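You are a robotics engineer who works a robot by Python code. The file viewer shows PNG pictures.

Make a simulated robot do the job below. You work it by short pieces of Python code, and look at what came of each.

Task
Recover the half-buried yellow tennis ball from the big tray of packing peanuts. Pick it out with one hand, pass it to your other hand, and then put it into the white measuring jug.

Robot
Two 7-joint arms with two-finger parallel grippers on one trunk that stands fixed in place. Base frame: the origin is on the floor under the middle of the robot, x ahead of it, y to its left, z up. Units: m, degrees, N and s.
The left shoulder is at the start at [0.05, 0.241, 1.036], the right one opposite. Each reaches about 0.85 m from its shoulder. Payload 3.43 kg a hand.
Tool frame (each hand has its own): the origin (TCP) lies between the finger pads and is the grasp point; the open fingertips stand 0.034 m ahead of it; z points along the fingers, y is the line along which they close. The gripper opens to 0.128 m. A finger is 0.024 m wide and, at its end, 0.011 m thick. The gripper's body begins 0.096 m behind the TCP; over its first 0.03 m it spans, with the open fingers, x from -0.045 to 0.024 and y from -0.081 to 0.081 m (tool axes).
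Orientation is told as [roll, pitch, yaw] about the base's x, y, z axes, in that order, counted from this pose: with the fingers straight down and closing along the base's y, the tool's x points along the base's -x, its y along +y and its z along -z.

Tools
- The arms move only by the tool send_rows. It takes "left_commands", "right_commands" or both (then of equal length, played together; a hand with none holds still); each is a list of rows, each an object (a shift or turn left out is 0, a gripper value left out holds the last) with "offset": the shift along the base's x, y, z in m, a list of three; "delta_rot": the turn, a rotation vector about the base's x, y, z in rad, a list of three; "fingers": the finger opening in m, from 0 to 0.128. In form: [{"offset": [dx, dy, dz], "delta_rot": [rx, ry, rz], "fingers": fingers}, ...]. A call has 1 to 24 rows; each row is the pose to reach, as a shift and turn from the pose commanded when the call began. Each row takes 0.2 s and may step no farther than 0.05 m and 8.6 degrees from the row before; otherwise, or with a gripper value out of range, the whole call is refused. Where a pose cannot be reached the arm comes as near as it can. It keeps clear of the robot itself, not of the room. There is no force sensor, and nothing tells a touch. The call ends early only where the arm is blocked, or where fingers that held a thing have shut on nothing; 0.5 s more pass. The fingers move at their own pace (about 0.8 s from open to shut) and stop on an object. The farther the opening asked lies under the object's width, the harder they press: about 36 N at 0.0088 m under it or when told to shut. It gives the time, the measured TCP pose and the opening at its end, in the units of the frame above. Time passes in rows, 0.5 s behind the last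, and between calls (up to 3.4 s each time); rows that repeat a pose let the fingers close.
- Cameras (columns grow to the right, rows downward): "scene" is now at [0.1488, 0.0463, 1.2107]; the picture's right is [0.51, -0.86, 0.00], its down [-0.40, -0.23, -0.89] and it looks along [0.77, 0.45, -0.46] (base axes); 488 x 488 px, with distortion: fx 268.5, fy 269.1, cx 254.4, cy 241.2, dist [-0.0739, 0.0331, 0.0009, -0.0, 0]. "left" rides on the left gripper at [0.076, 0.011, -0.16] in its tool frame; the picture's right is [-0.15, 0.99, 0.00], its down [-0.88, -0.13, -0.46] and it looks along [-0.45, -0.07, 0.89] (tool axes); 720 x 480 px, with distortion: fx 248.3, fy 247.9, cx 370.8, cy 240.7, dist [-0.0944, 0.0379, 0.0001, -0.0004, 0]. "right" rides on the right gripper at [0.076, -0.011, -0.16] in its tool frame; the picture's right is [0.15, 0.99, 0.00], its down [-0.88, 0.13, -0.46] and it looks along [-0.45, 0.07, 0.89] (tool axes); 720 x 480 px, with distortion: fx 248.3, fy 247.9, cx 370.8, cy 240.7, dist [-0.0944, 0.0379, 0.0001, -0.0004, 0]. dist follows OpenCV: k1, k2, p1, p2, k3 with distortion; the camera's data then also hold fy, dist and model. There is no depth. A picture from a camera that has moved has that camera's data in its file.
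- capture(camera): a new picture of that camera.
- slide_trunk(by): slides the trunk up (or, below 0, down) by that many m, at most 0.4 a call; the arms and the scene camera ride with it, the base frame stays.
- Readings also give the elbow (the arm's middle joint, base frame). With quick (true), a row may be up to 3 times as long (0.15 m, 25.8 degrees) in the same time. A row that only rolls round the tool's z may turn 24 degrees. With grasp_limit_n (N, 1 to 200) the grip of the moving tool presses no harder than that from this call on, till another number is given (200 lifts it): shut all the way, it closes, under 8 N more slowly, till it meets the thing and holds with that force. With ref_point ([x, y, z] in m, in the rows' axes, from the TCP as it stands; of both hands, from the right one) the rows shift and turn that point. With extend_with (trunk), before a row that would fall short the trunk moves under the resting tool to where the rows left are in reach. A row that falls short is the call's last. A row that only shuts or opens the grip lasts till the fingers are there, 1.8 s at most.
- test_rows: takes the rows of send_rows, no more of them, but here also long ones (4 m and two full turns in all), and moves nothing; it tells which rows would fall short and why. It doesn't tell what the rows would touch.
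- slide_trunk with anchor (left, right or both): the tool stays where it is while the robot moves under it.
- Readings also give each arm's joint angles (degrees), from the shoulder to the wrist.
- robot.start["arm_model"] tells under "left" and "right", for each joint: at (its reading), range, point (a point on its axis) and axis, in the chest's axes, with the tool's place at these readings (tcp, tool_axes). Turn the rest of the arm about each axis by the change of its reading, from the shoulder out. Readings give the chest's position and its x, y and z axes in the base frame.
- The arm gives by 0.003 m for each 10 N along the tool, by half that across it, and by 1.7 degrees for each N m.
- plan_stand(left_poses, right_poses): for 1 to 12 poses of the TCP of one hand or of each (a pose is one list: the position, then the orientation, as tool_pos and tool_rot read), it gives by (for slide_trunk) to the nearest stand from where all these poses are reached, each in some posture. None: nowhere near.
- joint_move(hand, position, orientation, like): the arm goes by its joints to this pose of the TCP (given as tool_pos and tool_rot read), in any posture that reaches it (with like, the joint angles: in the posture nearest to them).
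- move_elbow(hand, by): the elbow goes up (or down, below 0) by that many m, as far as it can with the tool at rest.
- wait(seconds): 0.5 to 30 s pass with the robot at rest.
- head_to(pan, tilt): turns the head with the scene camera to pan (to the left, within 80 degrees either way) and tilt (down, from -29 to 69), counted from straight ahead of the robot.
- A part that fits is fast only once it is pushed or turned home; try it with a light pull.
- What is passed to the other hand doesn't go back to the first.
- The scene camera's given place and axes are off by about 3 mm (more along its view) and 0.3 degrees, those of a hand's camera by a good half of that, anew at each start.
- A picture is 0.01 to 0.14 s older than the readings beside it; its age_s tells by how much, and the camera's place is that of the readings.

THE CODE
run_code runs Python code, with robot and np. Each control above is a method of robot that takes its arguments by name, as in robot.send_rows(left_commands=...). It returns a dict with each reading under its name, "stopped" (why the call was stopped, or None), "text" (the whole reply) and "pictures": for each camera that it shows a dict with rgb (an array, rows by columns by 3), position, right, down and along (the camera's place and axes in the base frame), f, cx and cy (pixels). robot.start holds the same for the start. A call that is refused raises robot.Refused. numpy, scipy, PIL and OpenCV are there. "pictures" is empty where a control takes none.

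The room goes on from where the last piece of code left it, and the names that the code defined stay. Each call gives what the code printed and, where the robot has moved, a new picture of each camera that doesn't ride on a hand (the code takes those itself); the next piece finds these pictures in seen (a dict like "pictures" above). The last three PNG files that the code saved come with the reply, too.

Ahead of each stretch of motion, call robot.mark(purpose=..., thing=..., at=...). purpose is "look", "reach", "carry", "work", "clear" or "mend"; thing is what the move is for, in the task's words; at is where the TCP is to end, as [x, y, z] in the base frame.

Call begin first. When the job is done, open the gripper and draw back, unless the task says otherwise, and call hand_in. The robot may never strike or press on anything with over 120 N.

Request:
begin()

```text
The code runs in /workdir/runs/start0.
t: 0.0
left_tool_pos: [0.3768, 0.4038, 1.1332]
left_tool_rot: [0.0, -0.1, 0.0]
left_width: 0.1279
left_joint angles: [-9.5, 134.4, 30.9, 79.5, 132.8, -109.9, 13.7]
left_elbow: [0.1024, 0.4544, 1.2584]
right_tool_pos: [0.3668, 0.0608, 1.1399]
right_tool_rot: [0.0, -0.1, 0.0]
right_width: 0.1278
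right_joint angles: [130.4, -5.5, -78.3, 57.4, -57.0, 115.2, -105.3]
right_elbow: [0.2807, -0.192, 1.2385]
trunk travel left (down, up): [-0.207, 0.194]
chest position: [-0.0007, -0.0004, 1.0361]
chest axes: [[1.0, 0.0, 0.0], [0.0, 1.0, 0.0], [0.0, 0.0, 1.0]]
head pan, tilt: [30.4, 27.3]
at 0 s; pictures: scene
```

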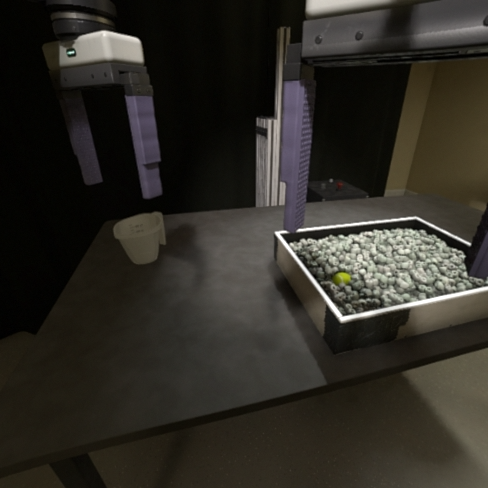

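```python
import numpy as np, cv2
from PIL import Image
print({k:v for k,v in robot.start.items() if k not in('pictures',)})
pics={}
for c in ['scene','left','right']:
    r=robot.capture(camera=c)
    p=r['pictures'][c]; pics[c]=p
    print(c,{k:v for k,v in p.items() if k!='rgb'})
    im=Image.fromarray(p['rgb']); im.resize((im.width*2,im.height*2),Image.LANCZOS).save(c+'0.png')
```

```text
{'stopped': None, 'text': 't: 0.0\nleft_tool_pos: [0.3768, 0.4038, 1.1332]\nleft_tool_rot: [0.0, -0.1, 0.0]\nleft_width: 0.1279\nleft_joint angles: [-9.5, 134.4, 30.9, 79.5, 132.8, -109.9, 13.7]\nleft_elbow: [0.1024, 0.4544, 1.2584]\nright_tool_pos: [0.3668, 0.0608, 1.1399]\nright_tool_rot: [0.0, -0.1, 0.0]\nright_width: 0.1278\nright_joint angles: [130.4, -5.5, -78.3, 57.4, -57.0, 115.2, -105.3]\nright_elbow: [0.2807, -0.192, 1.2385]\ntrunk travel left (down, up): [-0.207, 0.194]\nchest position: [-0.0007, -0.0004, 1.0361]\nchest axes: [[1.0, 0.0, 0.0], [0.0, 1.0, 0.0], [0.0, 0.0, 1.0]]\nhead pan, tilt: [30.4, 27.3]', 't': 0.0, 'left_tool_pos': [0.3768, 0.4038, 1.1332], 'left_tool_rot': [0.0, -0.1, 0.0], 'left_width': 0.1279, 'left_joint angles': [-9.5, 134.4, 30.9, 79.5, 132.8, -109.9, 13.7], 'left_elbow': [0.1024, 0.4544, 1.2584], 'right_tool_pos': [0.3668, 0.0608, 1.1399], 'right_tool_rot': [0.0, -0.1, 0.0], 'right_width': 0.1278, 'right_joint angles': [130.4, -5.5, -78.3, 57.4, -57.0, 115.2, -105.3], 'right_elbow': [0.2807, -0.192, 1.2385], 'trunk travel left (down, up)': [-0.207, 0.194], 'chest position': [-0.0007, -0.0004, 1.0361], 'chest axes': [[1.0, 0.0, 0.0], [0.0, 1.0, 0.0], [0.0, 0.0, 1.0]], 'head pan, tilt': [30.4, 27.3], 'arm_model': {'left': {'at': [-9.54, 134.38, 30.86, 79.49, 132.76, -109.95, 13.7], 'range': [[-66.0, 170.0], [-23.0, 147.0], [-147.0, 147.0], [2.0,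 144.0], [-164.0, 164.0], [-115.0, 115.0], [-172.0, 172.0]], 'point': [[0.05, 0.1768, 0.0], [0.05, 0.2412, 0.0], [0.0608, 0.3076, 0.0641], [0.1041, 0.4555, 0.2182], [0.1907, 0.4496, 0.2637], [0.377, 0.4042, 0.3334], [0.377, 0.4042, 0.2784]], 'axis': [[0.0, -1.0, 0.0], [0.9862, 0.0, -0.1657], [-0.1159, -0.7147, -0.6897], [0.4041, 0.6004, -0.6901], [-0.9132, 0.2224, -0.3414], [-0.2365, -0.9716, 0.0], [-0.0002, 0.0, 1.0]], 'slides': [False, False, False, False, False, False, False], 'tcp': [0.3771, 0.4042, 0.0974], 'tool_axes': [[-1.0, -0.0003, -0.0002], [-0.0003, 1.0, 0.0], [0.0002, 0.0, -1.0]]}, 'right': {'at': [130.36, -5.5, -78.33, 57.42, -57.0, 115.16, -105.26], 'range': [[-66.0, 170.0], [-23.0, 147.0], [-147.0, 147.0], [2.0, 144.0], [-164.0, 164.0], [-115.0, 115.0], [-172.0, 172.0]], 'point': [[0.05, -0.1767, 0.0], [0.05, -0.2411, 0.0], [0.1205, -0.2322, 0.0599], [0.2811, -0.1919, 0.2017], [0.3189, -0.117, 0.2524], [0.3674, 0.0611, 0.3393], [0.3674, 0.0611, 0.2843]], 'axis': [[0.0, -1.0, 0.0], [0.6476, 0.0, -0.762], [0.7585, 0.0958, 0.6446], [-0.6194, -0.2014, 0.7588], [0.2378, 0.873, 0.4258], [-0.9648, 0.2629, -0.0001], [0.0003, 0.0006, -1.0]], 'slides': [False, False, False, False, False, False, False], 'tcp': [0.3674, 0.0612, 0.1033], 'tool_axes': [[-1.0, -0.0003, -0.0003], [-0.0003, 1.0, 0.0006], [0.0003, 0.0006, -1.0]]}}}
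scene {'position': array([0.1488, 0.0463, 1.2107]), 'right': array([ 0.5064, -0.8623,  0.    ]), 'down': array([-0.3951, -0.2321, -0.8888]), 'along': array([ 0.7664,  0.4501, -0.4583]), 'f': 268.5, 'cx': 254.4, 'cy': 241.2, 'fy': 269.1, 'dist': array([-0.0739,  0.0331,  0.0009, -0.    ,  0.    ]), 'model': 'radial', 'age_s': 0.021}
left {'position': array([0.3003, 0.4153, 1.2948]), 'right': array([0.147 , 0.9892, 0.    ]), 'down': array([ 0.8806, -0.1309,  0.4556]), 'along': array([ 0.4506, -0.067 , -0.8902]), 'f': 248.3, 'cx': 370.8, 'cy': 240.7, 'fy': 247.9, 'dist': array([-0.0944,  0.0379,  0.0001, -0.0004,  0.    ]), 'model': 'radial', 'age_s': 0.035}
right {'position': array([0.2913, 0.0504, 1.2986]), 'right': array([-1.462e-01,  9.893e-01,  6.000e-04]), 'down': array([0.8801, 0.1298, 0.4568]), 'along': array([ 0.4519,  0.0673, -0.8895]), 'f': 248.3, 'cx': 370.8, 'cy': 240.7, 'fy': 247.9, 'dist': array([-0.0944,  0.0379,  0.0001, -0.0004,  0.    ]), 'model': 'radial', 'age_s': 0.035}
at 0 s; pictures: scene0.png, left0.png, right0.png
```

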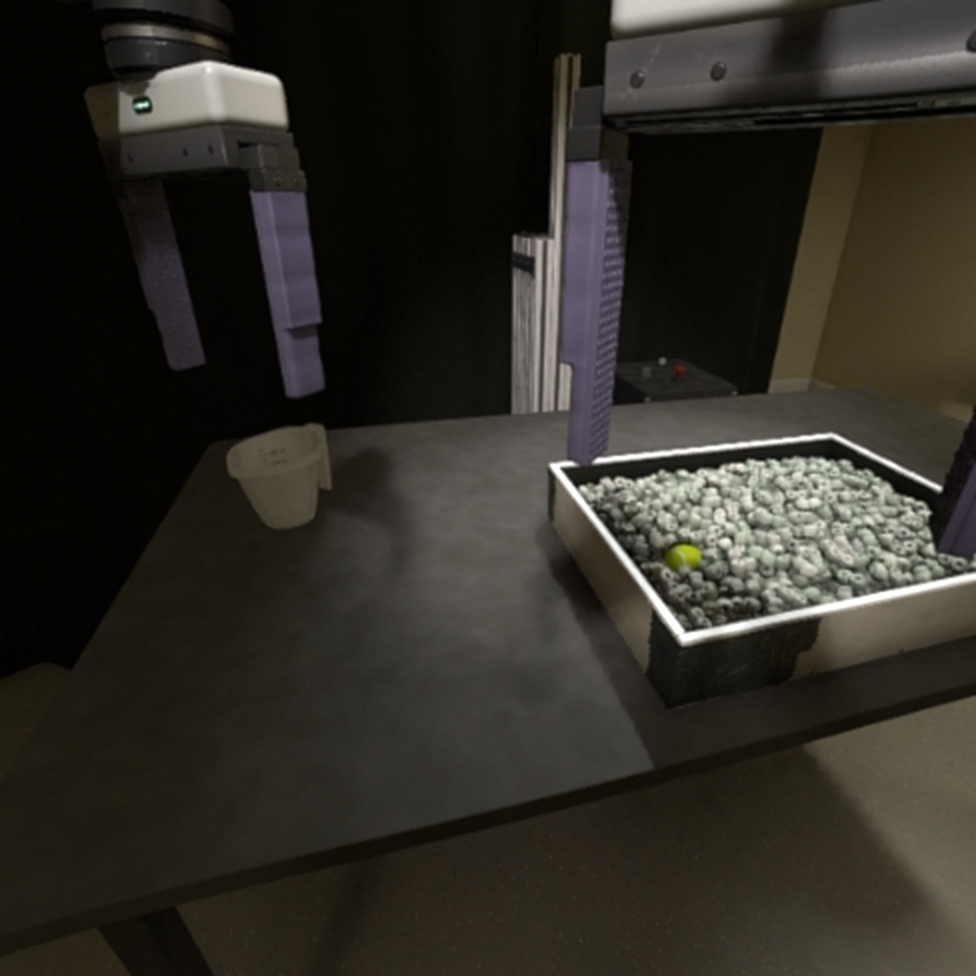

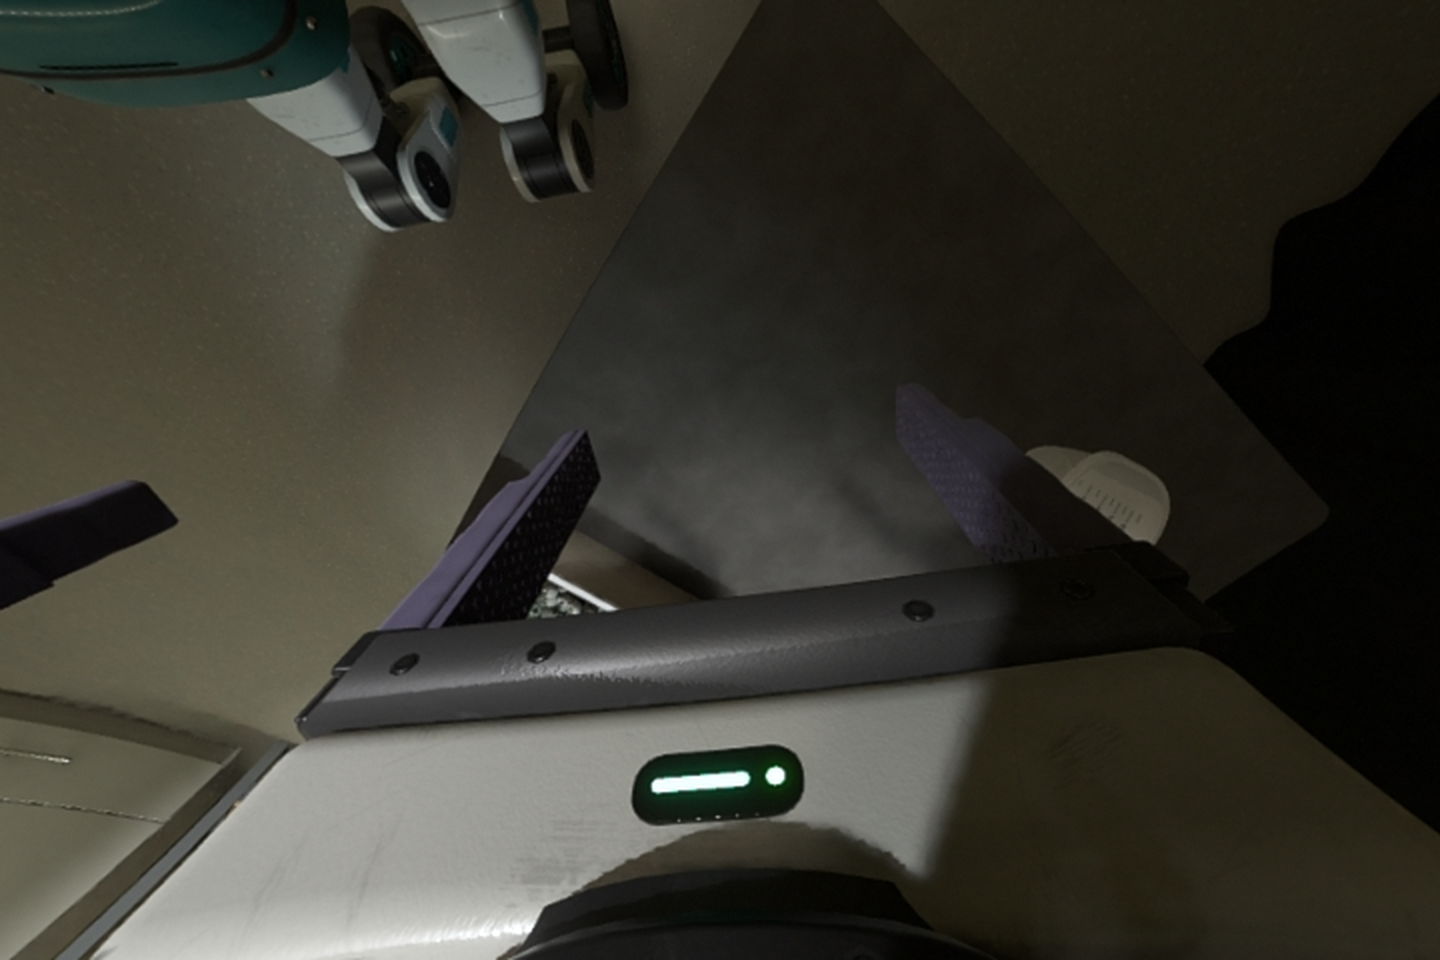

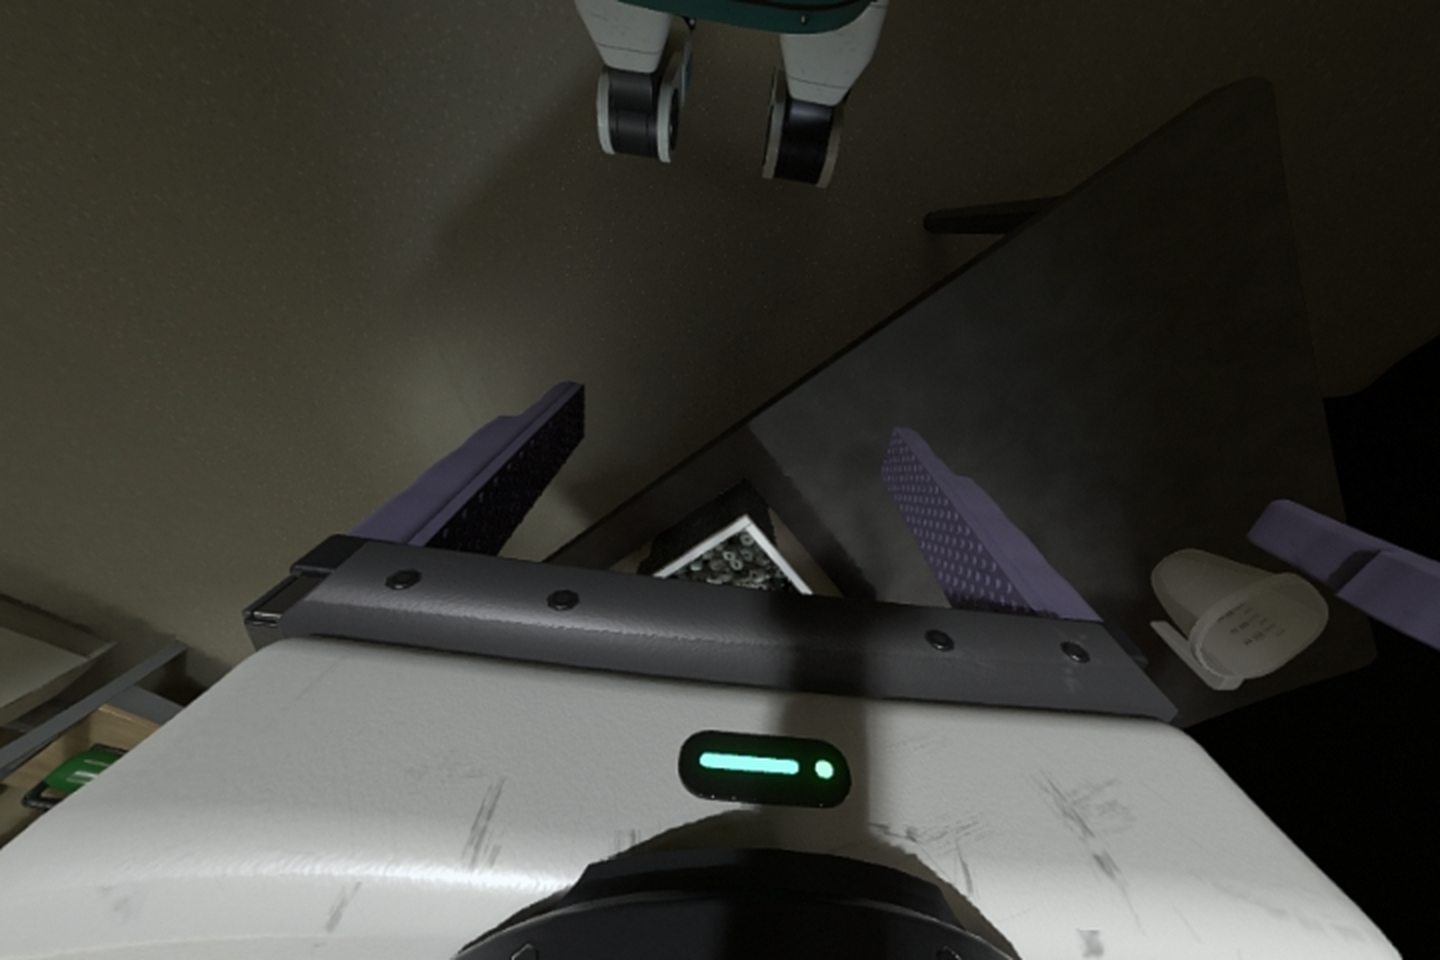

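```python
def K(p): return np.array([[p['f'],0,p['cx']],[0,p.get('fy',p['f']),p['cy']],[0,0,1]])
def Rm(p): return np.array([p['right'],p['down'],p['along']])
def ray(p,u,v):
    x=cv2.undistortPointsIter(np.array([[[u,v]]],float),K(p),np.array(p['dist'],float),None,None,(3,100,1e-9))[0,0]
    d=Rm(p).T@np.array([x[0],x[1],1]); return np.array(p['position']),d/np.linalg.norm(d)
def proj(p,P):
    P=np.atleast_2d(P).astype(float); c=(P-p['position'])@Rm(p).T
    return cv2.projectPoints(c,np.zeros(3),np.zeros(3),K(p),np.array(p['dist'],float))[0][:,0]
def tri(obs):
    A=np.zeros((3,3));b=np.zeros(3);rs=[ray(*o) for o in obs]
    for o,d in rs:
        M=np.eye(3)-np.outer(d,d);A+=M;b+=M@o
    X=np.linalg.solve(A,b)
    return X,[float(np.linalg.norm(np.cross(X-o,d))) for o,d in rs]
def onz(p,u,v,z):
    o,d=ray(p,u,v); return o+d*(z-o[2])/d[2]
def crop(p,box,s,name,gain=1.0,pts=None,grid=10,gamma=1.0):
    x0,y0,x1,y1=box
    a=(np.clip((p['rgb'][y0:y1,x0:x1].astype(float)/255)**gamma*gain,0,1)*255).astype(np.uint8)
    a=cv2.resize(a,None,fx=s,fy=s,interpolation=cv2.INTER_CUBIC)
    if grid:
        for x in range((x0//grid+1)*grid,x1,grid):
            X=int((x-x0+.5)*s); cv2.line(a,(X,0),(X,8),(255,255,0),1); cv2.putText(a,str(x),(X-12,20),0,.4,(255,255,0),1)
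        for y in range((y0//grid+1)*grid,y1,grid):
            Y=int((y-y0+.5)*s); cv2.line(a,(0,Y),(8,Y),(255,255,0),1); cv2.putText(a,str(y),(10,Y+4),0,.4,(255,255,0),1)
    if pts is not None:
        for u,v in pts:
            if abs(u)<5000 and abs(v)<5000: cv2.circle(a,(int((u-x0+.5)*s),int((v-y0+.5)*s)),2,(255,0,0),-1)
    Image.fromarray(a).save(name)
np.set_printoptions(precision=4,suppress=True)
S0,L0,R0=pics['scene'],pics['left'],pics['right']
print('tray corner top',tri([(S0,341.5,319.5),(R0,372.5,259.5)]))
print('tray corner bottom',tri([(S0,334,353),(R0,372.5,239.5)]))
print('table far corner',tri([(S0,106,220.5),(R0,687,331),(L0,664,258)]))
crop(S0,(100,195,180,275),12,'a.png',gain=2)
crop(R0,(560,260,680,360),9,'b.png',gain=2)
crop(S0,(300,240,390,330),11,'c.png')
```

```text
tray corner top (array([0.5689, 0.0962, 0.8402]), [0.0007729685837427363, 0.000772968583742745])
tray corner bottom (array([0.5679, 0.0968, 0.7463]), [0.000857608603779085, 0.0008576086037790357])
table far corner (array([0.7358, 1.1362, 0.7626]), [0.00505453807138165, 0.005678181771991332, 0.0010758843813956703])
at 0 s; pictures: a.png, b.png, c.png
```

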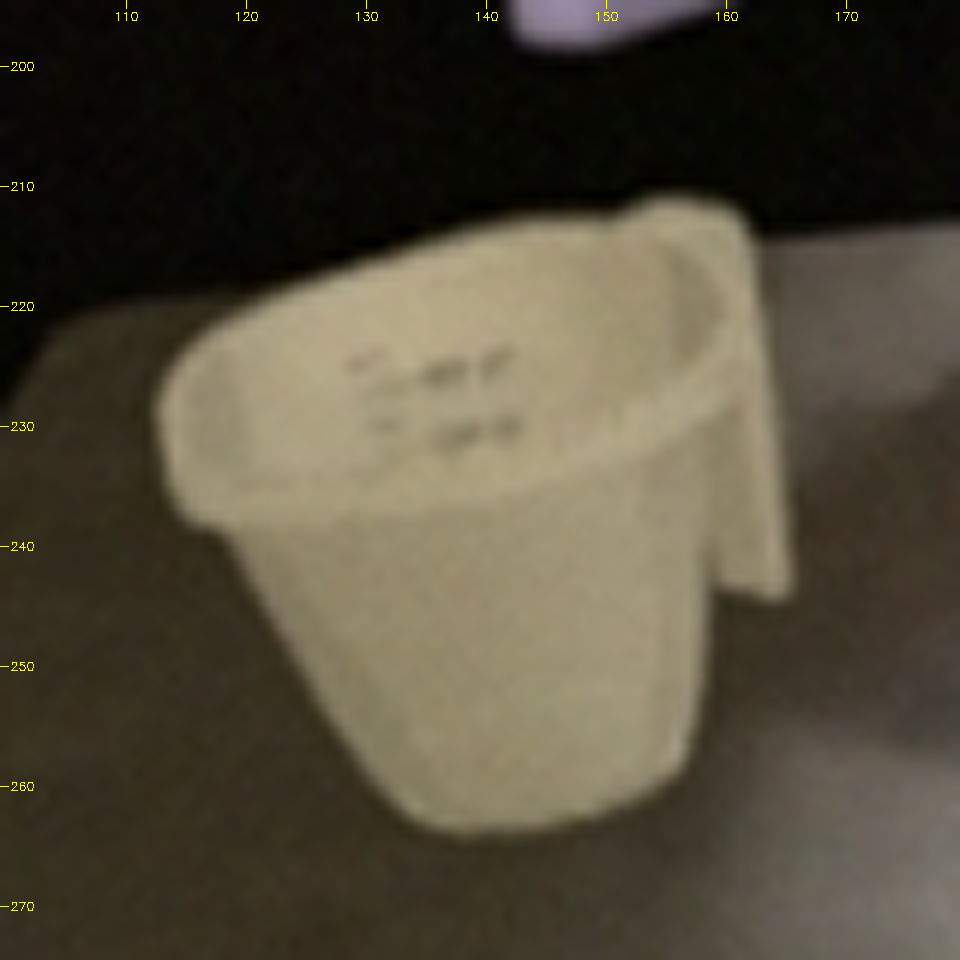

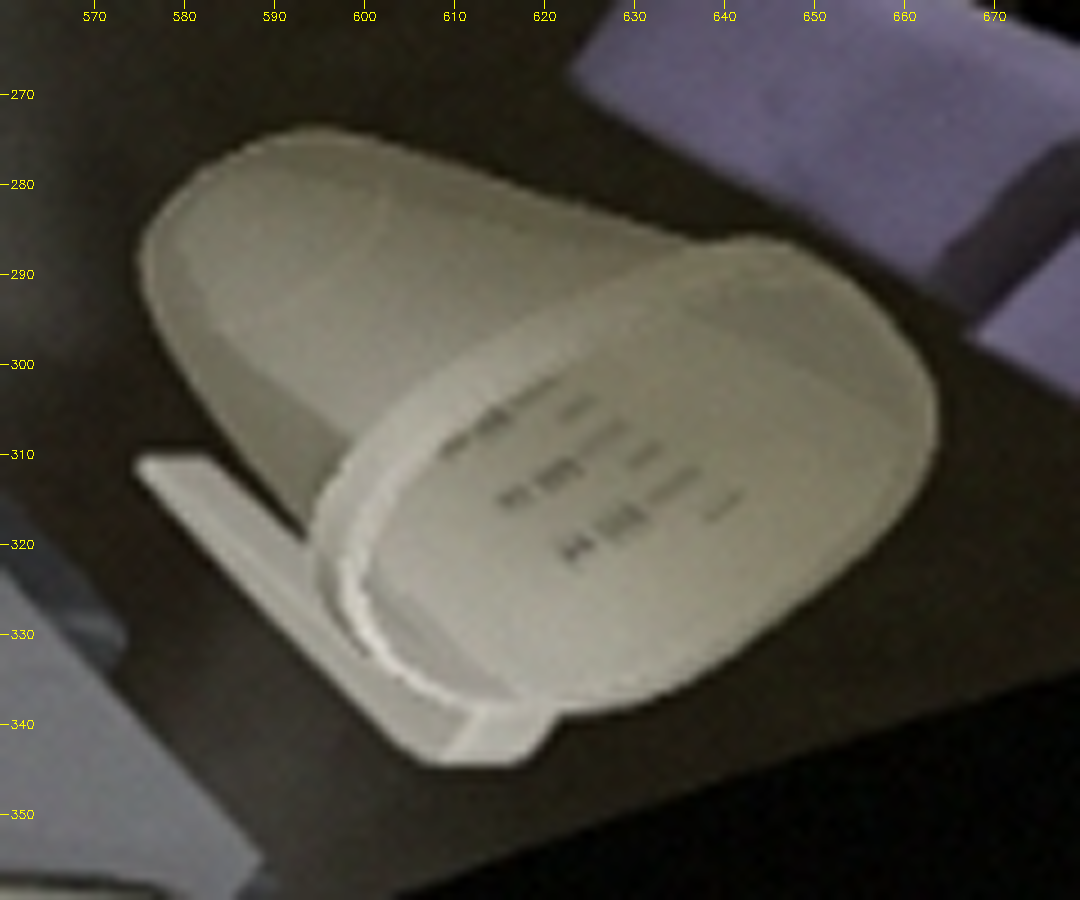

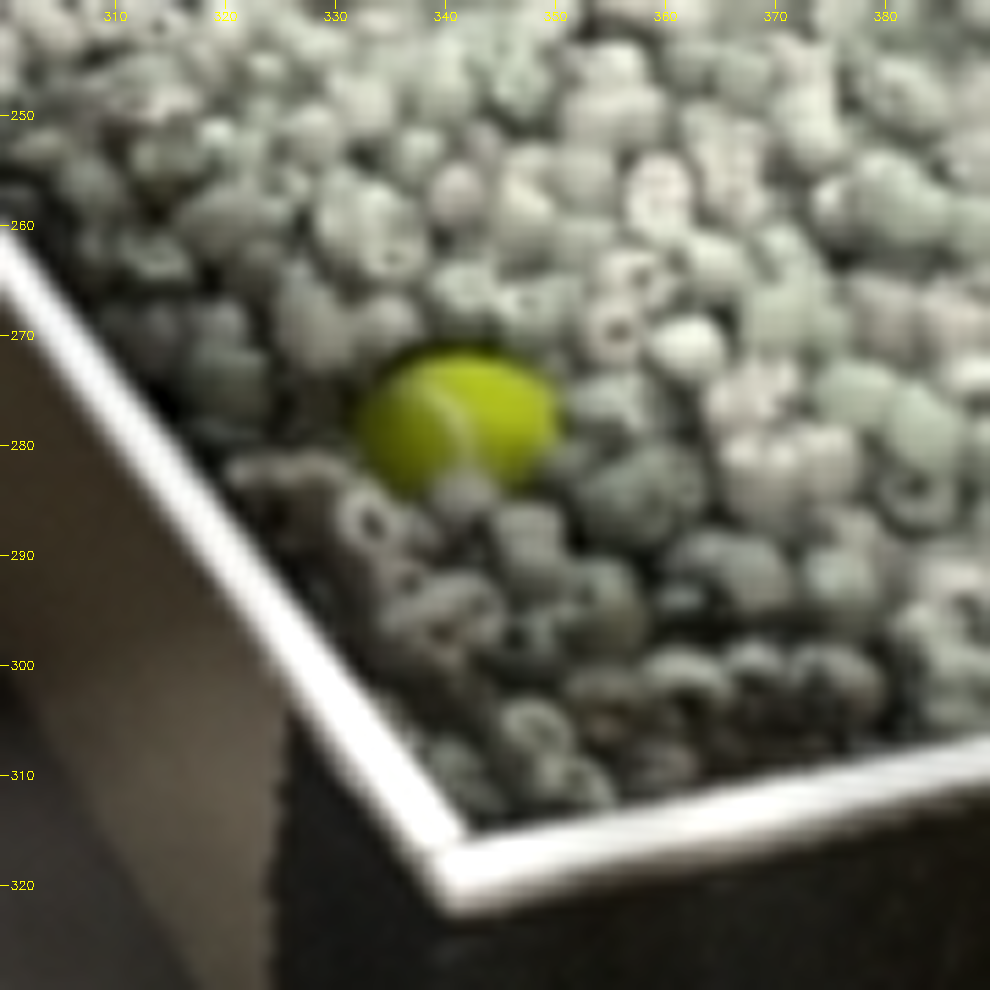

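```python
from scipy.optimize import least_squares
for n,uv in dict(near=(341.5,319.5),left=(276.5,233),far=(416,218),rightedge=(487,289.5)).items():
    print(n,onz(S0,*uv,0.84))
for z in (0.78,0.79,0.80,0.81,0.82):
    c=onz(S0,341.5,280.5,z); 
    o,d1=ray(S0,332,280);o,d2=ray(S0,351,280)
    print(z,c,np.arccos(d1@d2)*np.linalg.norm(c-o))
print('handle bottom',tri([(S0,165,244),(R0,575,311)]))
# jug rim
rimS=[(112.7,228),(116,222.5),(124,218.5),(132,215.5),(140,213),(147,212.5),(161,220),(159,224.5),(150,229.5),(140,233),(125,235),(116,234)]
rimR=[(663.5,305),(660,296),(652,289),(645,288.5),(636,291),(624,297),(610,306),(601,315),(597.5,324),(602,333),(612,338.5),(624,339),(636,336),(648,328),(659,317)]
for z in (0.84,0.85,0.86,0.87,0.88):
    a=np.array([onz(S0,*q,z) for q in rimS]);b=np.array([onz(R0,*q,z) for q in rimR])
    print(z,cv2.fitEllipse((a[:,:2]*1000).astype(np.float32)),cv2.fitEllipse((b[:,:2]*1000).astype(np.float32)))
crop(L0,(500,205,600,295),10,'a.png',gain=2)
```

```text
near [0.5691 0.097  0.84  ]
left [0.8539 0.3783 0.84  ]
far [ 1.2367 -0.0133  0.84  ]
rightedge [ 0.832  -0.1737  0.84  ]
0.78 [0.7877 0.1441 0.78  ] 0.05034906108041228
0.79 [0.7729 0.1418 0.79  ] 0.0491800557151833
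0.8 [0.7581 0.1395 0.8   ] 0.0480110503499543
0.81 [0.7432 0.1373 0.81  ] 0.04684204498472532
0.82 [0.7284 0.135  0.82  ] 0.045673039619496356
handle bottom (array([0.703 , 0.7314, 0.7724]), [0.0036675797347280256, 0.003667579734728029])
0.84 ((683.26318359375, 836.4266967773438), (158.28607177734375, 199.60643005371094), 115.24832916259766) ((647.43701171875, 797.1264038085938), (149.82159423828125, 180.62879943847656), 113.13278198242188)
0.85 ((668.8455200195312, 815.1122436523438), (154.01614379882812, 194.22186279296875), 115.24833679199219) ((639.6712646484375, 780.8436279296875), (146.55462646484375, 176.69009399414062), 113.1327896118164)
0.86 ((654.4278564453125, 793.7977905273438), (149.74623107910156, 188.8372802734375), 115.24830627441406) ((631.905517578125, 764.5609130859375), (143.28773498535156, 172.75137329101562), 113.13275146484375)
0.87 ((640.0101928710938, 772.4833374023438), (145.47630310058594, 183.4527130126953), 115.24827575683594) ((624.1397705078125, 748.2781372070312), (140.02076721191406, 168.8126983642578), 113.1327896118164)
0.88 ((625.5924682617188, 751.1688842773438), (141.20639038085938, 178.06809997558594), 115.24833679199219) ((616.3740234375, 731.9954223632812), (136.7538299560547, 164.87399291992188), 113.1328125)
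at 0 s; pictures: a.png
```

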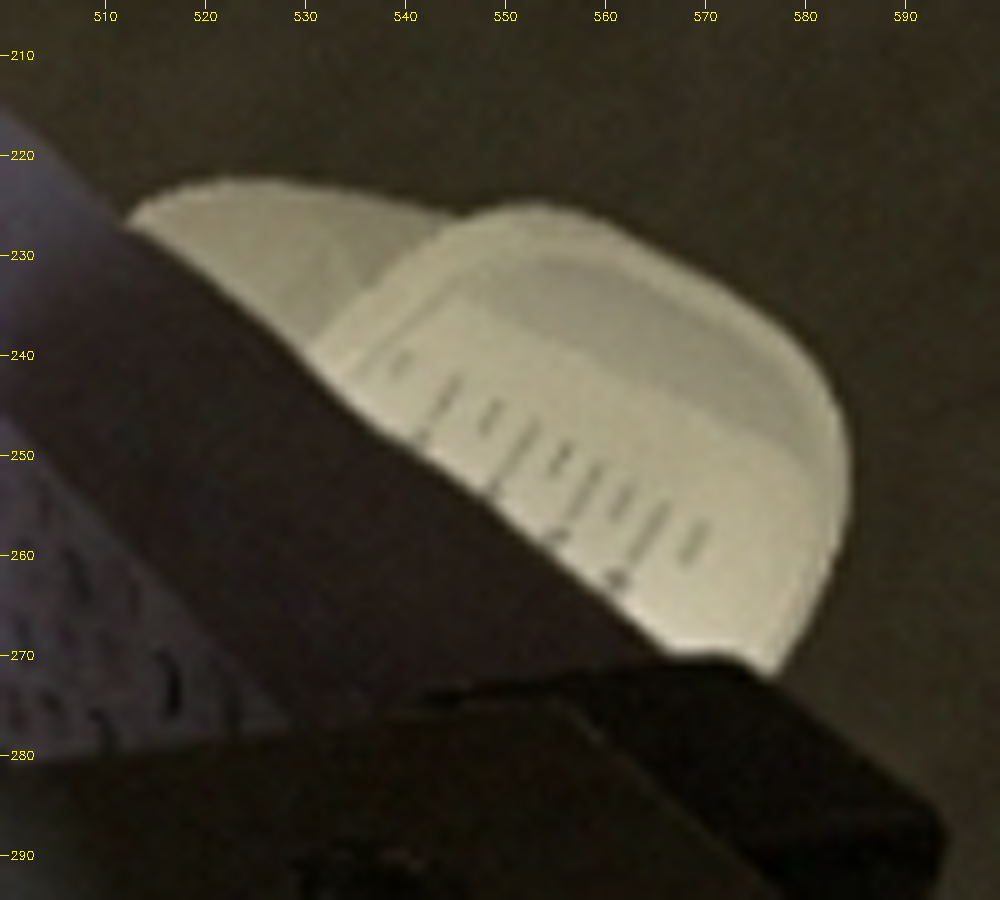

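```python
from scipy.spatial.transform import Rotation as Rot, Slerp
AM=robot.start['arm_model']
Rdown=np.diag([-1.,1,-1])
def rpy2R(r): return Rot.from_euler('xyz',r,degrees=True).as_matrix()@Rdown
def R2rpy(R): return Rot.from_matrix(R@Rdown.T).as_euler('xyz',degrees=True)
def fk(h,q,chest=(-0.0007,-0.0004,1.0361),full=False):
    m=AM[h];R=np.eye(3);t=np.zeros(3);pts=[]
    for i in range(7):
        p=np.array(m['point'][i]);a=np.array(m['axis'][i]);a=a/np.linalg.norm(a)
        pts.append(R@p+t+chest)
        Ri=Rot.from_rotvec(a*np.radians(q[i]-m['at'][i])).as_matrix()
        t=R@(p-Ri@p)+t;R=R@Ri
    P=R@np.array(m['tcp'])+t+chest;RR=R@np.array(m['tool_axes']).T
    return (P,RR,np.array(pts)) if full else (P,RR)
for e in (2,10,15,20,25,30,40,60):
    q=list(AM['right']['at']);q[3]=e
    P,R,pts=fk('right',q,full=True);print(e,np.linalg.norm(pts[5]-pts[1]),np.linalg.norm(P-pts[5]))
def toolR(az,tilt,roll):
    # fingers lean by tilt from straight down toward azimuth az; roll 180 = camera on the upper/far side
    return Rot.from_euler('z',az,degrees=True).as_matrix()@Rot.from_euler('y',-tilt,degrees=True).as_matrix()@Rot.from_euler('z',roll,degrees=True).as_matrix()@Rdown
for zb in (0.79,0.80,0.81,0.82):
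  B=onz(S0,341.5,281.5,zb)
  for tilt in (40,45,50,55,60,65,70):
    r=robot.plan_stand(right_poses=[list(map(float,list(B)+list(R2rpy(toolR(28.5,tilt,180)))))])
    print(B,tilt,r['text'].replace('\n',' | '))
```

```text
2 0.6106061823625593 0.23600002118643978
10 0.6111672191128471 0.23600002118643973
15 0.6100058075174779 0.23600002118643953
20 0.6076835294781308 0.23600002118643978
25 0.6042048092045873 0.23600002118643973
30 0.5995762741684749 0.23600002118643967
40 0.5869072069085268 0.23600002118643965
60 0.5483036939966175 0.2360000211864398
[0.7683 0.1406 0.79  ] 40 by: None
[0.7683 0.1406 0.79  ] 45 by: None
[0.7683 0.1406 0.79  ] 50 by: None
[0.7683 0.1406 0.79  ] 55 by: None
[0.7683 0.1406 0.79  ] 60 by: None
[0.7683 0.1406 0.79  ] 65 by: None
[0.7683 0.1406 0.79  ] 70 by: None
[0.7536 0.1384 0.8   ] 40 by: None
[0.7536 0.1384 0.8   ] 45 by: None
[0.7536 0.1384 0.8   ] 50 by: None
[0.7536 0.1384 0.8   ] 55 by: None
[0.7536 0.1384 0.8   ] 60 by: None
[0.7536 0.1384 0.8   ] 65 by: None
[0.7536 0.1384 0.8   ] 70 by: -0.1
[0.7389 0.1362 0.81  ] 40 by: None
[0.7389 0.1362 0.81  ] 45 by: None
[0.7389 0.1362 0.81  ] 50 by: None
[0.7389 0.1362 0.81  ] 55 by: None
[0.7389 0.1362 0.81  ] 60 by: None
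[0.7389 0.1362 0.81  ] 65 by: -0.1
[0.7389 0.1362 0.81  ] 70 by: -0.1
[0.7241 0.1339 0.82  ] 40 by: None
[0.7241 0.1339 0.82  ] 45 by: None
[0.7241 0.1339 0.82  ] 50 by: None
[0.7241 0.1339 0.82  ] 55 by: -0.1
[0.7241 0.1339 0.82  ] 60 by: -0.1
[0.7241 0.1339 0.82  ] 65 by: -0.1
[0.7241 0.1339 0.82  ] 70 by: -0.1
at 0 s; pictures: scene
```

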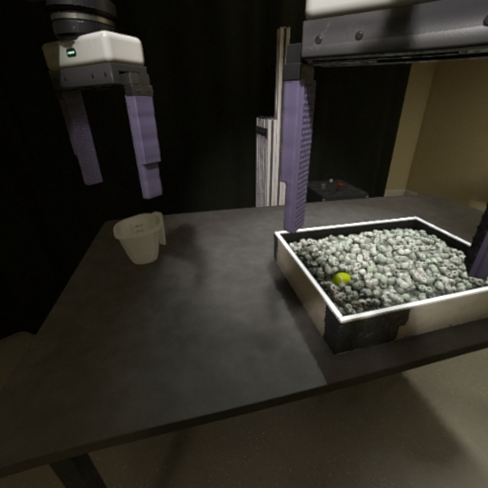

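```python
def state():
    r=robot.capture(camera='scene'); return r
r=state(); print(r.keys()); print(r['text'])
cur=dict(robot.start)
def pose(h): return np.array(cur[h+'_tool_pos']),rpy2R(cur[h+'_tool_rot'])
def row(h,P,R,f=None,base=None):
    P0,R0_=base if base is not None else pose(h)
    d={'offset':[float(x) for x in P-P0],'delta_rot':[float(x) for x in Rot.from_matrix(R@R0_.T).as_rotvec()]}
    if f is not None:d['fingers']=float(f)
    return d
def ik(h,P,R,q0,chest=(-0.0007,-0.0004,1.0361),w=1e-5,margin=1):
    rg=np.array(AM[h]['range']);q0=np.clip(np.array(q0,float),rg[:,0]+margin+.1,rg[:,1]-margin-.1)
    def f(q):
        p,r=fk(h,q,chest);return np.r_[p-P,0.2*Rot.from_matrix(r@R.T).as_rotvec(),w*(q-q0)]
    s=least_squares(f,q0,bounds=(rg[:,0]+margin,rg[:,1]-margin),x_scale=50)
    return s.x,np.linalg.norm(s.fun[:6])
B=onz(S0,341.5,281.5,0.80)
for tilt in (45,50,55,60):
  for ahead in (0.01,0.015,0.02,0.025,0.03,0.04):
    R=toolR(28.5,tilt,180);P=B-ahead*R[:,2]
    r=robot.plan_stand(right_poses=[list(map(float,list(P)+list(R2rpy(R))))])
    W=P-0.236*R[:,2]
    print(tilt,ahead,r['text'],'wrist horiz',np.linalg.norm(W[:2]-[0.0493,-0.2415]).round(4),'wz',W[2].round(3))
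R=toolR(28.5,55,180);P=B-0.02*R[:,2]
print(robot.test_rows(right_commands=[row('right',P-0.05*R[:,2]+[0,0,.1],R),row('right',P,R)])['text'])
for q7 in (-100,0,100):
    print(ik('right',P,R,[100,-10,-78,30,-57,60,q7],chest=(0,0,0.96)))
```

```text
dict_keys(['stopped', 'text', 'taken', 'pictures'])
taken
45 0.01 by: None wrist horiz 0.6263 wz 0.974
45 0.015 by: None wrist horiz 0.6227 wz 0.977
45 0.02 by: None wrist horiz 0.6192 wz 0.981
45 0.025 by: None wrist horiz 0.6157 wz 0.985
45 0.03 by: None wrist horiz 0.6121 wz 0.988
45 0.04 by: None wrist horiz 0.6051 wz 0.995
50 0.01 by: None wrist horiz 0.6118 wz 0.958
50 0.015 by: None wrist horiz 0.6079 wz 0.961
50 0.02 by: None wrist horiz 0.6041 wz 0.965
50 0.025 by: None wrist horiz 0.6003 wz 0.968
50 0.03 by: None wrist horiz 0.5965 wz 0.971
50 0.04 by: None wrist horiz 0.5888 wz 0.977
55 0.01 by: None wrist horiz 0.5987 wz 0.941
55 0.015 by: None wrist horiz 0.5946 wz 0.944
55 0.02 by: None wrist horiz 0.5905 wz 0.947
55 0.025 by: None wrist horiz 0.5864 wz 0.95
55 0.03 by: None wrist horiz 0.5823 wz 0.953
55 0.04 by: 0.0 wrist horiz 0.5741 wz 0.958
60 0.01 by: None wrist horiz 0.5872 wz 0.923
60 0.015 by: None wrist horiz 0.5828 wz 0.926
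60 0.02 by: -0.1 wrist horiz 0.5785 wz 0.928
60 0.025 by: -0.1 wrist horiz 0.5742 wz 0.931
60 0.03 by: -0.1 wrist horiz 0.5699 wz 0.933
60 0.04 by: -0.1 wrist horiz 0.5612 wz 0.938
every row is in reach
(array([  88.6785,   -9.6199,  -90.3552,   37.9466, -116.2935,   38.2637,
         31.8296]), np.float64(1.8729767574748058e-05))
(array([  94.6243,  -10.5083, -106.9363,   37.9547, -101.5451,   32.4782,
         35.2664]), np.float64(9.962761652254808e-06))
(array([  96.4885,  -11.1581, -112.3423,   37.9645,  -96.3355,   30.4956,
         35.8808]), np.float64(3.5377074167519465e-06))
at 0 s; pictures: scene
```

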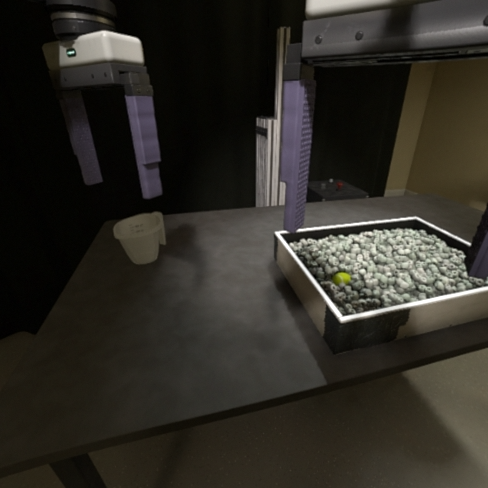

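```python
for tilt in (45,48,50,52,55):
  for ahead in (0.0,0.01,0.02):
    R=toolR(28.5,tilt,180);P=B-ahead*R[:,2];W=P-0.236*R[:,2]
    t=robot.test_rows(right_commands=[row('right',P-0.05*R[:,2]+[0,0,.1],R),row('right',P,R)])['text']
    print(tilt,ahead,np.linalg.norm(W-[0.0493,-0.2415,1.0361]).round(4),t)
crop(R0,(320,250,420,305),10,'a.png',gain=1.3)
crop(L0,(250,275,320,320),14,'b.png',gain=1.2)
crop(S0,(270,210,430,330),7,'c.png',gain=1.1)
```

```text
45 0.0 0.6371 right hand would fall short: row 2 (row 2: the arm would meet the robot's body; short by 0.117 m and 0.0 degrees; no clear posture reaches the last pose from here; with extend_with the robot looks for a place from which the rows are in reach)
45 0.01 0.6293 right hand would fall short: row 2 (row 2: the arm would meet the robot's body; short by 0.082 m and 0.0 degrees; no clear posture reaches the last pose from here; with extend_with the robot looks for a place from which the rows are in reach)
45 0.02 0.6216 right hand would fall short: row 2 (row 2: the arm would meet the robot's body; short by 0.052 m and 0.0 degrees; no clear posture reaches the last pose from here; with extend_with the robot looks for a place from which the rows are in reach)
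48 0.0 0.6297 right hand would fall short: row 2 (row 2: the arm would meet the robot's body; short by 0.072 m and 0.0 degrees; no clear posture reaches the last pose from here; with extend_with the robot looks for a place from which the rows are in reach)
48 0.01 0.6215 right hand would fall short: row 2 (row 2: the arm would meet the robot's body; short by 0.044 m and 0.0 degrees; no clear posture reaches the last pose from here; with extend_with the robot looks for a place from which the rows are in reach)
48 0.02 0.6134 right hand would fall short: row 2 (row 2: the arm would meet the robot's body; short by 0.02 m and 0.0 degrees; no clear posture reaches the last pose from here; with extend_with the robot looks for a place from which the rows are in reach)
50 0.0 0.6252 right hand would fall short: row 2 (row 2: the arm would meet the robot's body; short by 0.052 m and 0.0 degrees; no clear posture reaches the last pose from here; with extend_with the robot looks for a place from which the rows are in reach)
50 0.01 0.6167 right hand would fall short: row 2 (row 2: the arm would meet the robot's body; short by 0.027 m and 0.0 degrees; no clear posture reaches the last pose from here; with extend_with the robot looks for a place from which the rows are in reach)
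50 0.02 0.6083 right hand would fall short: row 2 (row 2: the arm would meet the robot's body; short by 0.004 m and 0.0 degrees; the last pose is in reach with the trunk moved by -0.05 m; with extend_with the robot looks for a place from which the rows are in reach)
52 0.0 0.6209 right hand would fall short: row 2 (row 2: the arm would meet the robot's body; short by 0.036 m and 0.0 degrees; no clear posture reaches the last pose from here; with extend_with the robot looks for a place from which the rows are in reach)
52 0.01 0.6123 right hand would fall short: row 2 (row 2: the arm would meet the robot's body; short by 0.014 m and 0.0 degrees; the last pose is in reach with the trunk moved by -0.1 m; with extend_with the robot looks for a place from which the rows are in reach)
52 0.02 0.6036 every row is in reach
55 0.0 0.6152 right hand would fall short: row 2 (row 2: the arm would meet the robot's body; short by 0.019 m and 0.0 degrees; the last pose is in reach with the trunk moved by -0.1 m; with extend_with the robot looks for a place from which the rows are in reach)
55 0.01 0.6062 every row is in reach
55 0.02 0.5972 every row is in reach
at 0 s; pictures: scene, a.png, b.png, c.png
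```

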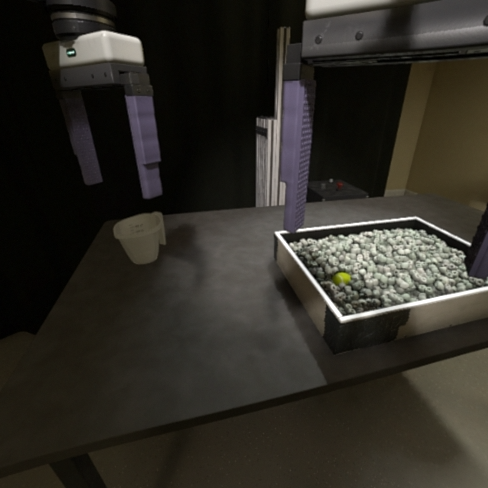

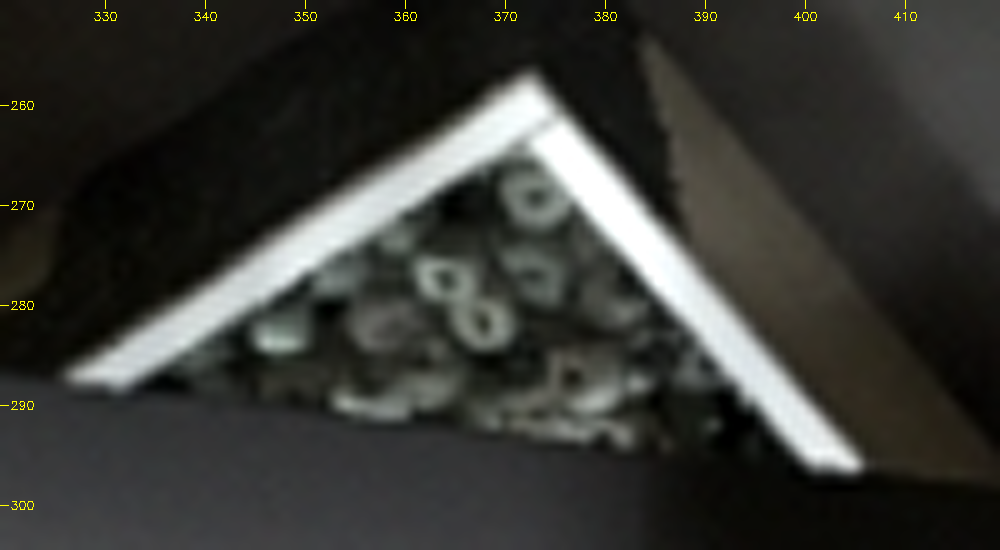

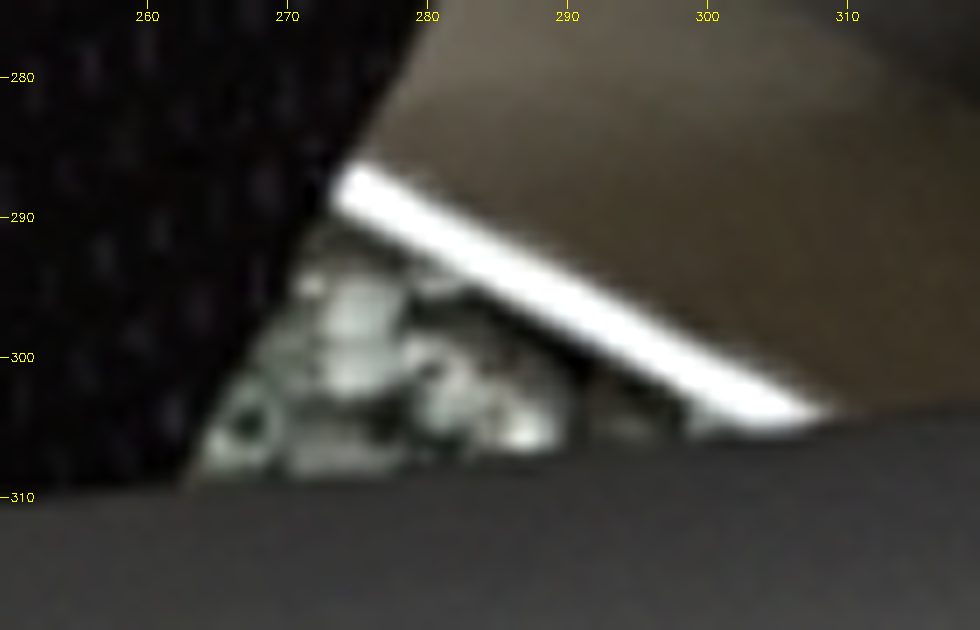

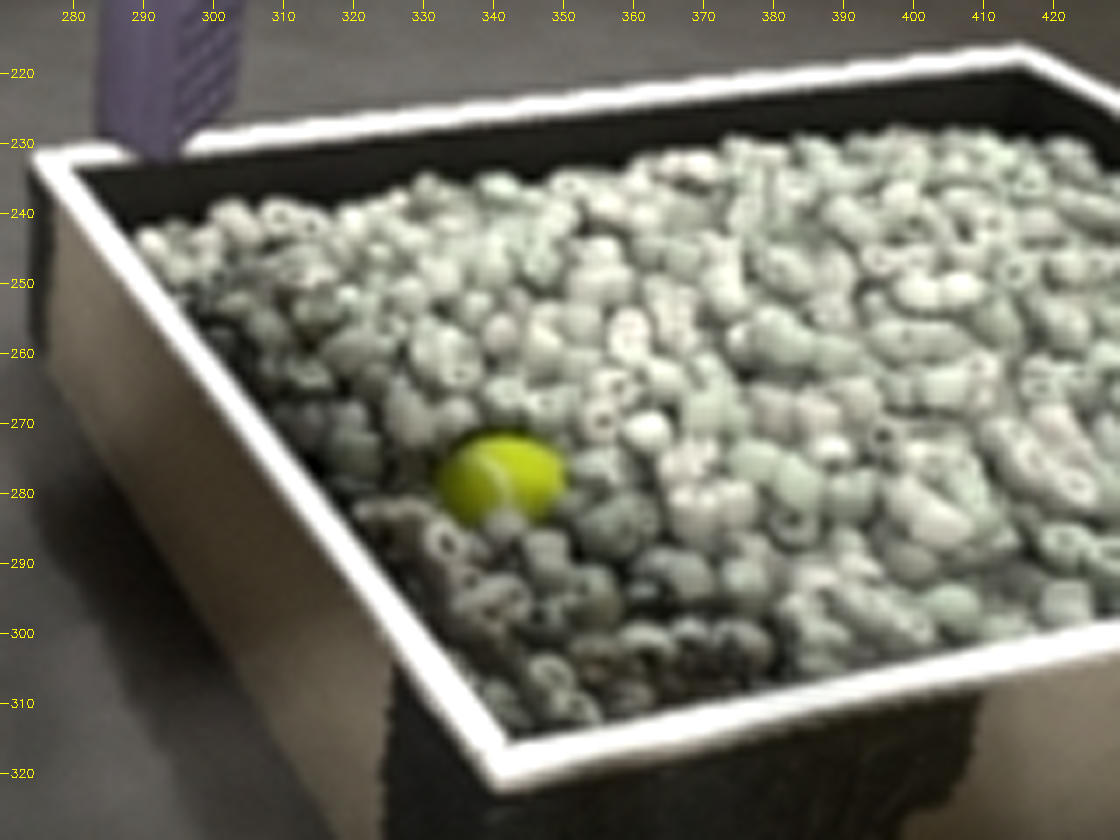

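```python
print(tri([(S0,348.5,306.5),(R0,367.8,281.7)]))
print(tri([(S0,352.5,311),(R0,364,277.2)]))
print(tri([(S0,333.5,287),(R0,376.5,287)]))
print(tri([(S0,339.5,296.5),(R0,376.5,287)]))
print('outer corner',tri([(S0,340.5,322.7),(R0,372.5,256.5)]),'inner',tri([(S0,342.5,315.5),(R0,372,263.8)]))
rimL=[(584.3,252),(583,244),(578,238),(570,233),(561,229),(553,228),(546,231),(539,237),(582.5,261),(578,270)]
def ell(x,P):
    c,s=np.cos(x[5]),np.sin(x[5]);d=P[:,:2]-x[:2]
    return (np.hypot((d@[c,s])/x[3],(d@[-s,c])/x[4])-1)*0.07
def f(x):
    return np.concatenate([ell(x,np.array([onz(p,*q,x[2]) for q in L])) for p,L in((S0,rimS),(R0,rimR),(L0,rimL))])
s=least_squares(f,[.61,.73,.88,.08,.07,0.4]);print(s.x,np.abs(s.fun).max())
import matplotlib; matplotlib.use('Agg')
```

```text
(array([0.6506, 0.0971, 0.8109]), [0.000687098324028366, 0.0006870983240282822])
(array([0.6369, 0.0859, 0.8135]), [0.0004920694216126608, 0.0004920694216126955])
(array([0.6077, 0.1195, 0.8818]), [0.009959477896152188, 0.00995947789615219])
(array([0.6467, 0.1186, 0.8327]), [0.0018405183623861996, 0.0018405183623862354])
outer corner (array([0.5637, 0.0958, 0.8363]), [0.0011334927990605053, 0.0011334927990605222]) inner (array([0.5786, 0.0968, 0.8423]), [0.0010277560775580567, 0.0010277560775580363])
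[0.6092 0.7247 0.89   0.0815 0.071  0.579 ] 0.01412719758798592
Traceback (most recent call last):
  File "code7", line 14, in <module>
    import matplotlib; matplotlib.use('Agg')
    ^^^^^^^^^^^^^^^^^
ModuleNotFoundError: No module named 'matplotlib'
at 0 s; pictures: none, as the robot has not moved
```

```python
def upd(r):
    for k,v in r.items():
        if k not in('pictures',): cur[k]=v
    print(r['text']); 
    if r.get('stopped'): print('STOPPED',r['stopped'])
    return r
def cap(c): return robot.capture(camera=c)['pictures'][c]
robot.mark(purpose='reach',thing='yellow tennis ball',at=[0.74,0.13,0.81])
upd(robot.slide_trunk(by=-0.08))
S1=cap('scene');L1=cap('left');R1=cap('right')
print(S1['position'])
crop(S1,(300,215,390,305),11,'c.png')
crop(S1,(100,175,180,255),12,'a.png',gain=2)
crop(R1,(580,280,700,380),9,'b.png',gain=2)
```

```text
t: 1.5
left_tool_pos: [0.3774, 0.4043, 1.0532]
left_tool_rot: [0.0, -0.1, 0.0]
left_width: 0.1279
left_joint angles: [-9.5, 134.4, 30.8, 79.5, 132.8, -109.9, 13.7]
left_elbow: [0.1039, 0.4555, 1.1747]
right_tool_pos: [0.3671, 0.0617, 1.0608]
right_tool_rot: [0.1, -0.1, 0.0]
right_width: 0.1278
right_joint angles: [130.4, -5.5, -78.3, 57.4, -56.9, 115.2, -105.3]
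right_elbow: [0.2812, -0.1924, 1.1578]
trunk travel left (down, up): [-0.127, 0.274]
chest position: [-0.0, 0.0009, 0.9563]
chest axes: [[1.0, 0.0, 0.0], [0.0, 1.0, 0.0], [0.0, 0.0, 1.0]]
head pan, tilt: [30.4, 27.3]
[0.1488 0.0463 1.1312]
at 2 s; pictures: scene, c.png, a.png, b.png
```

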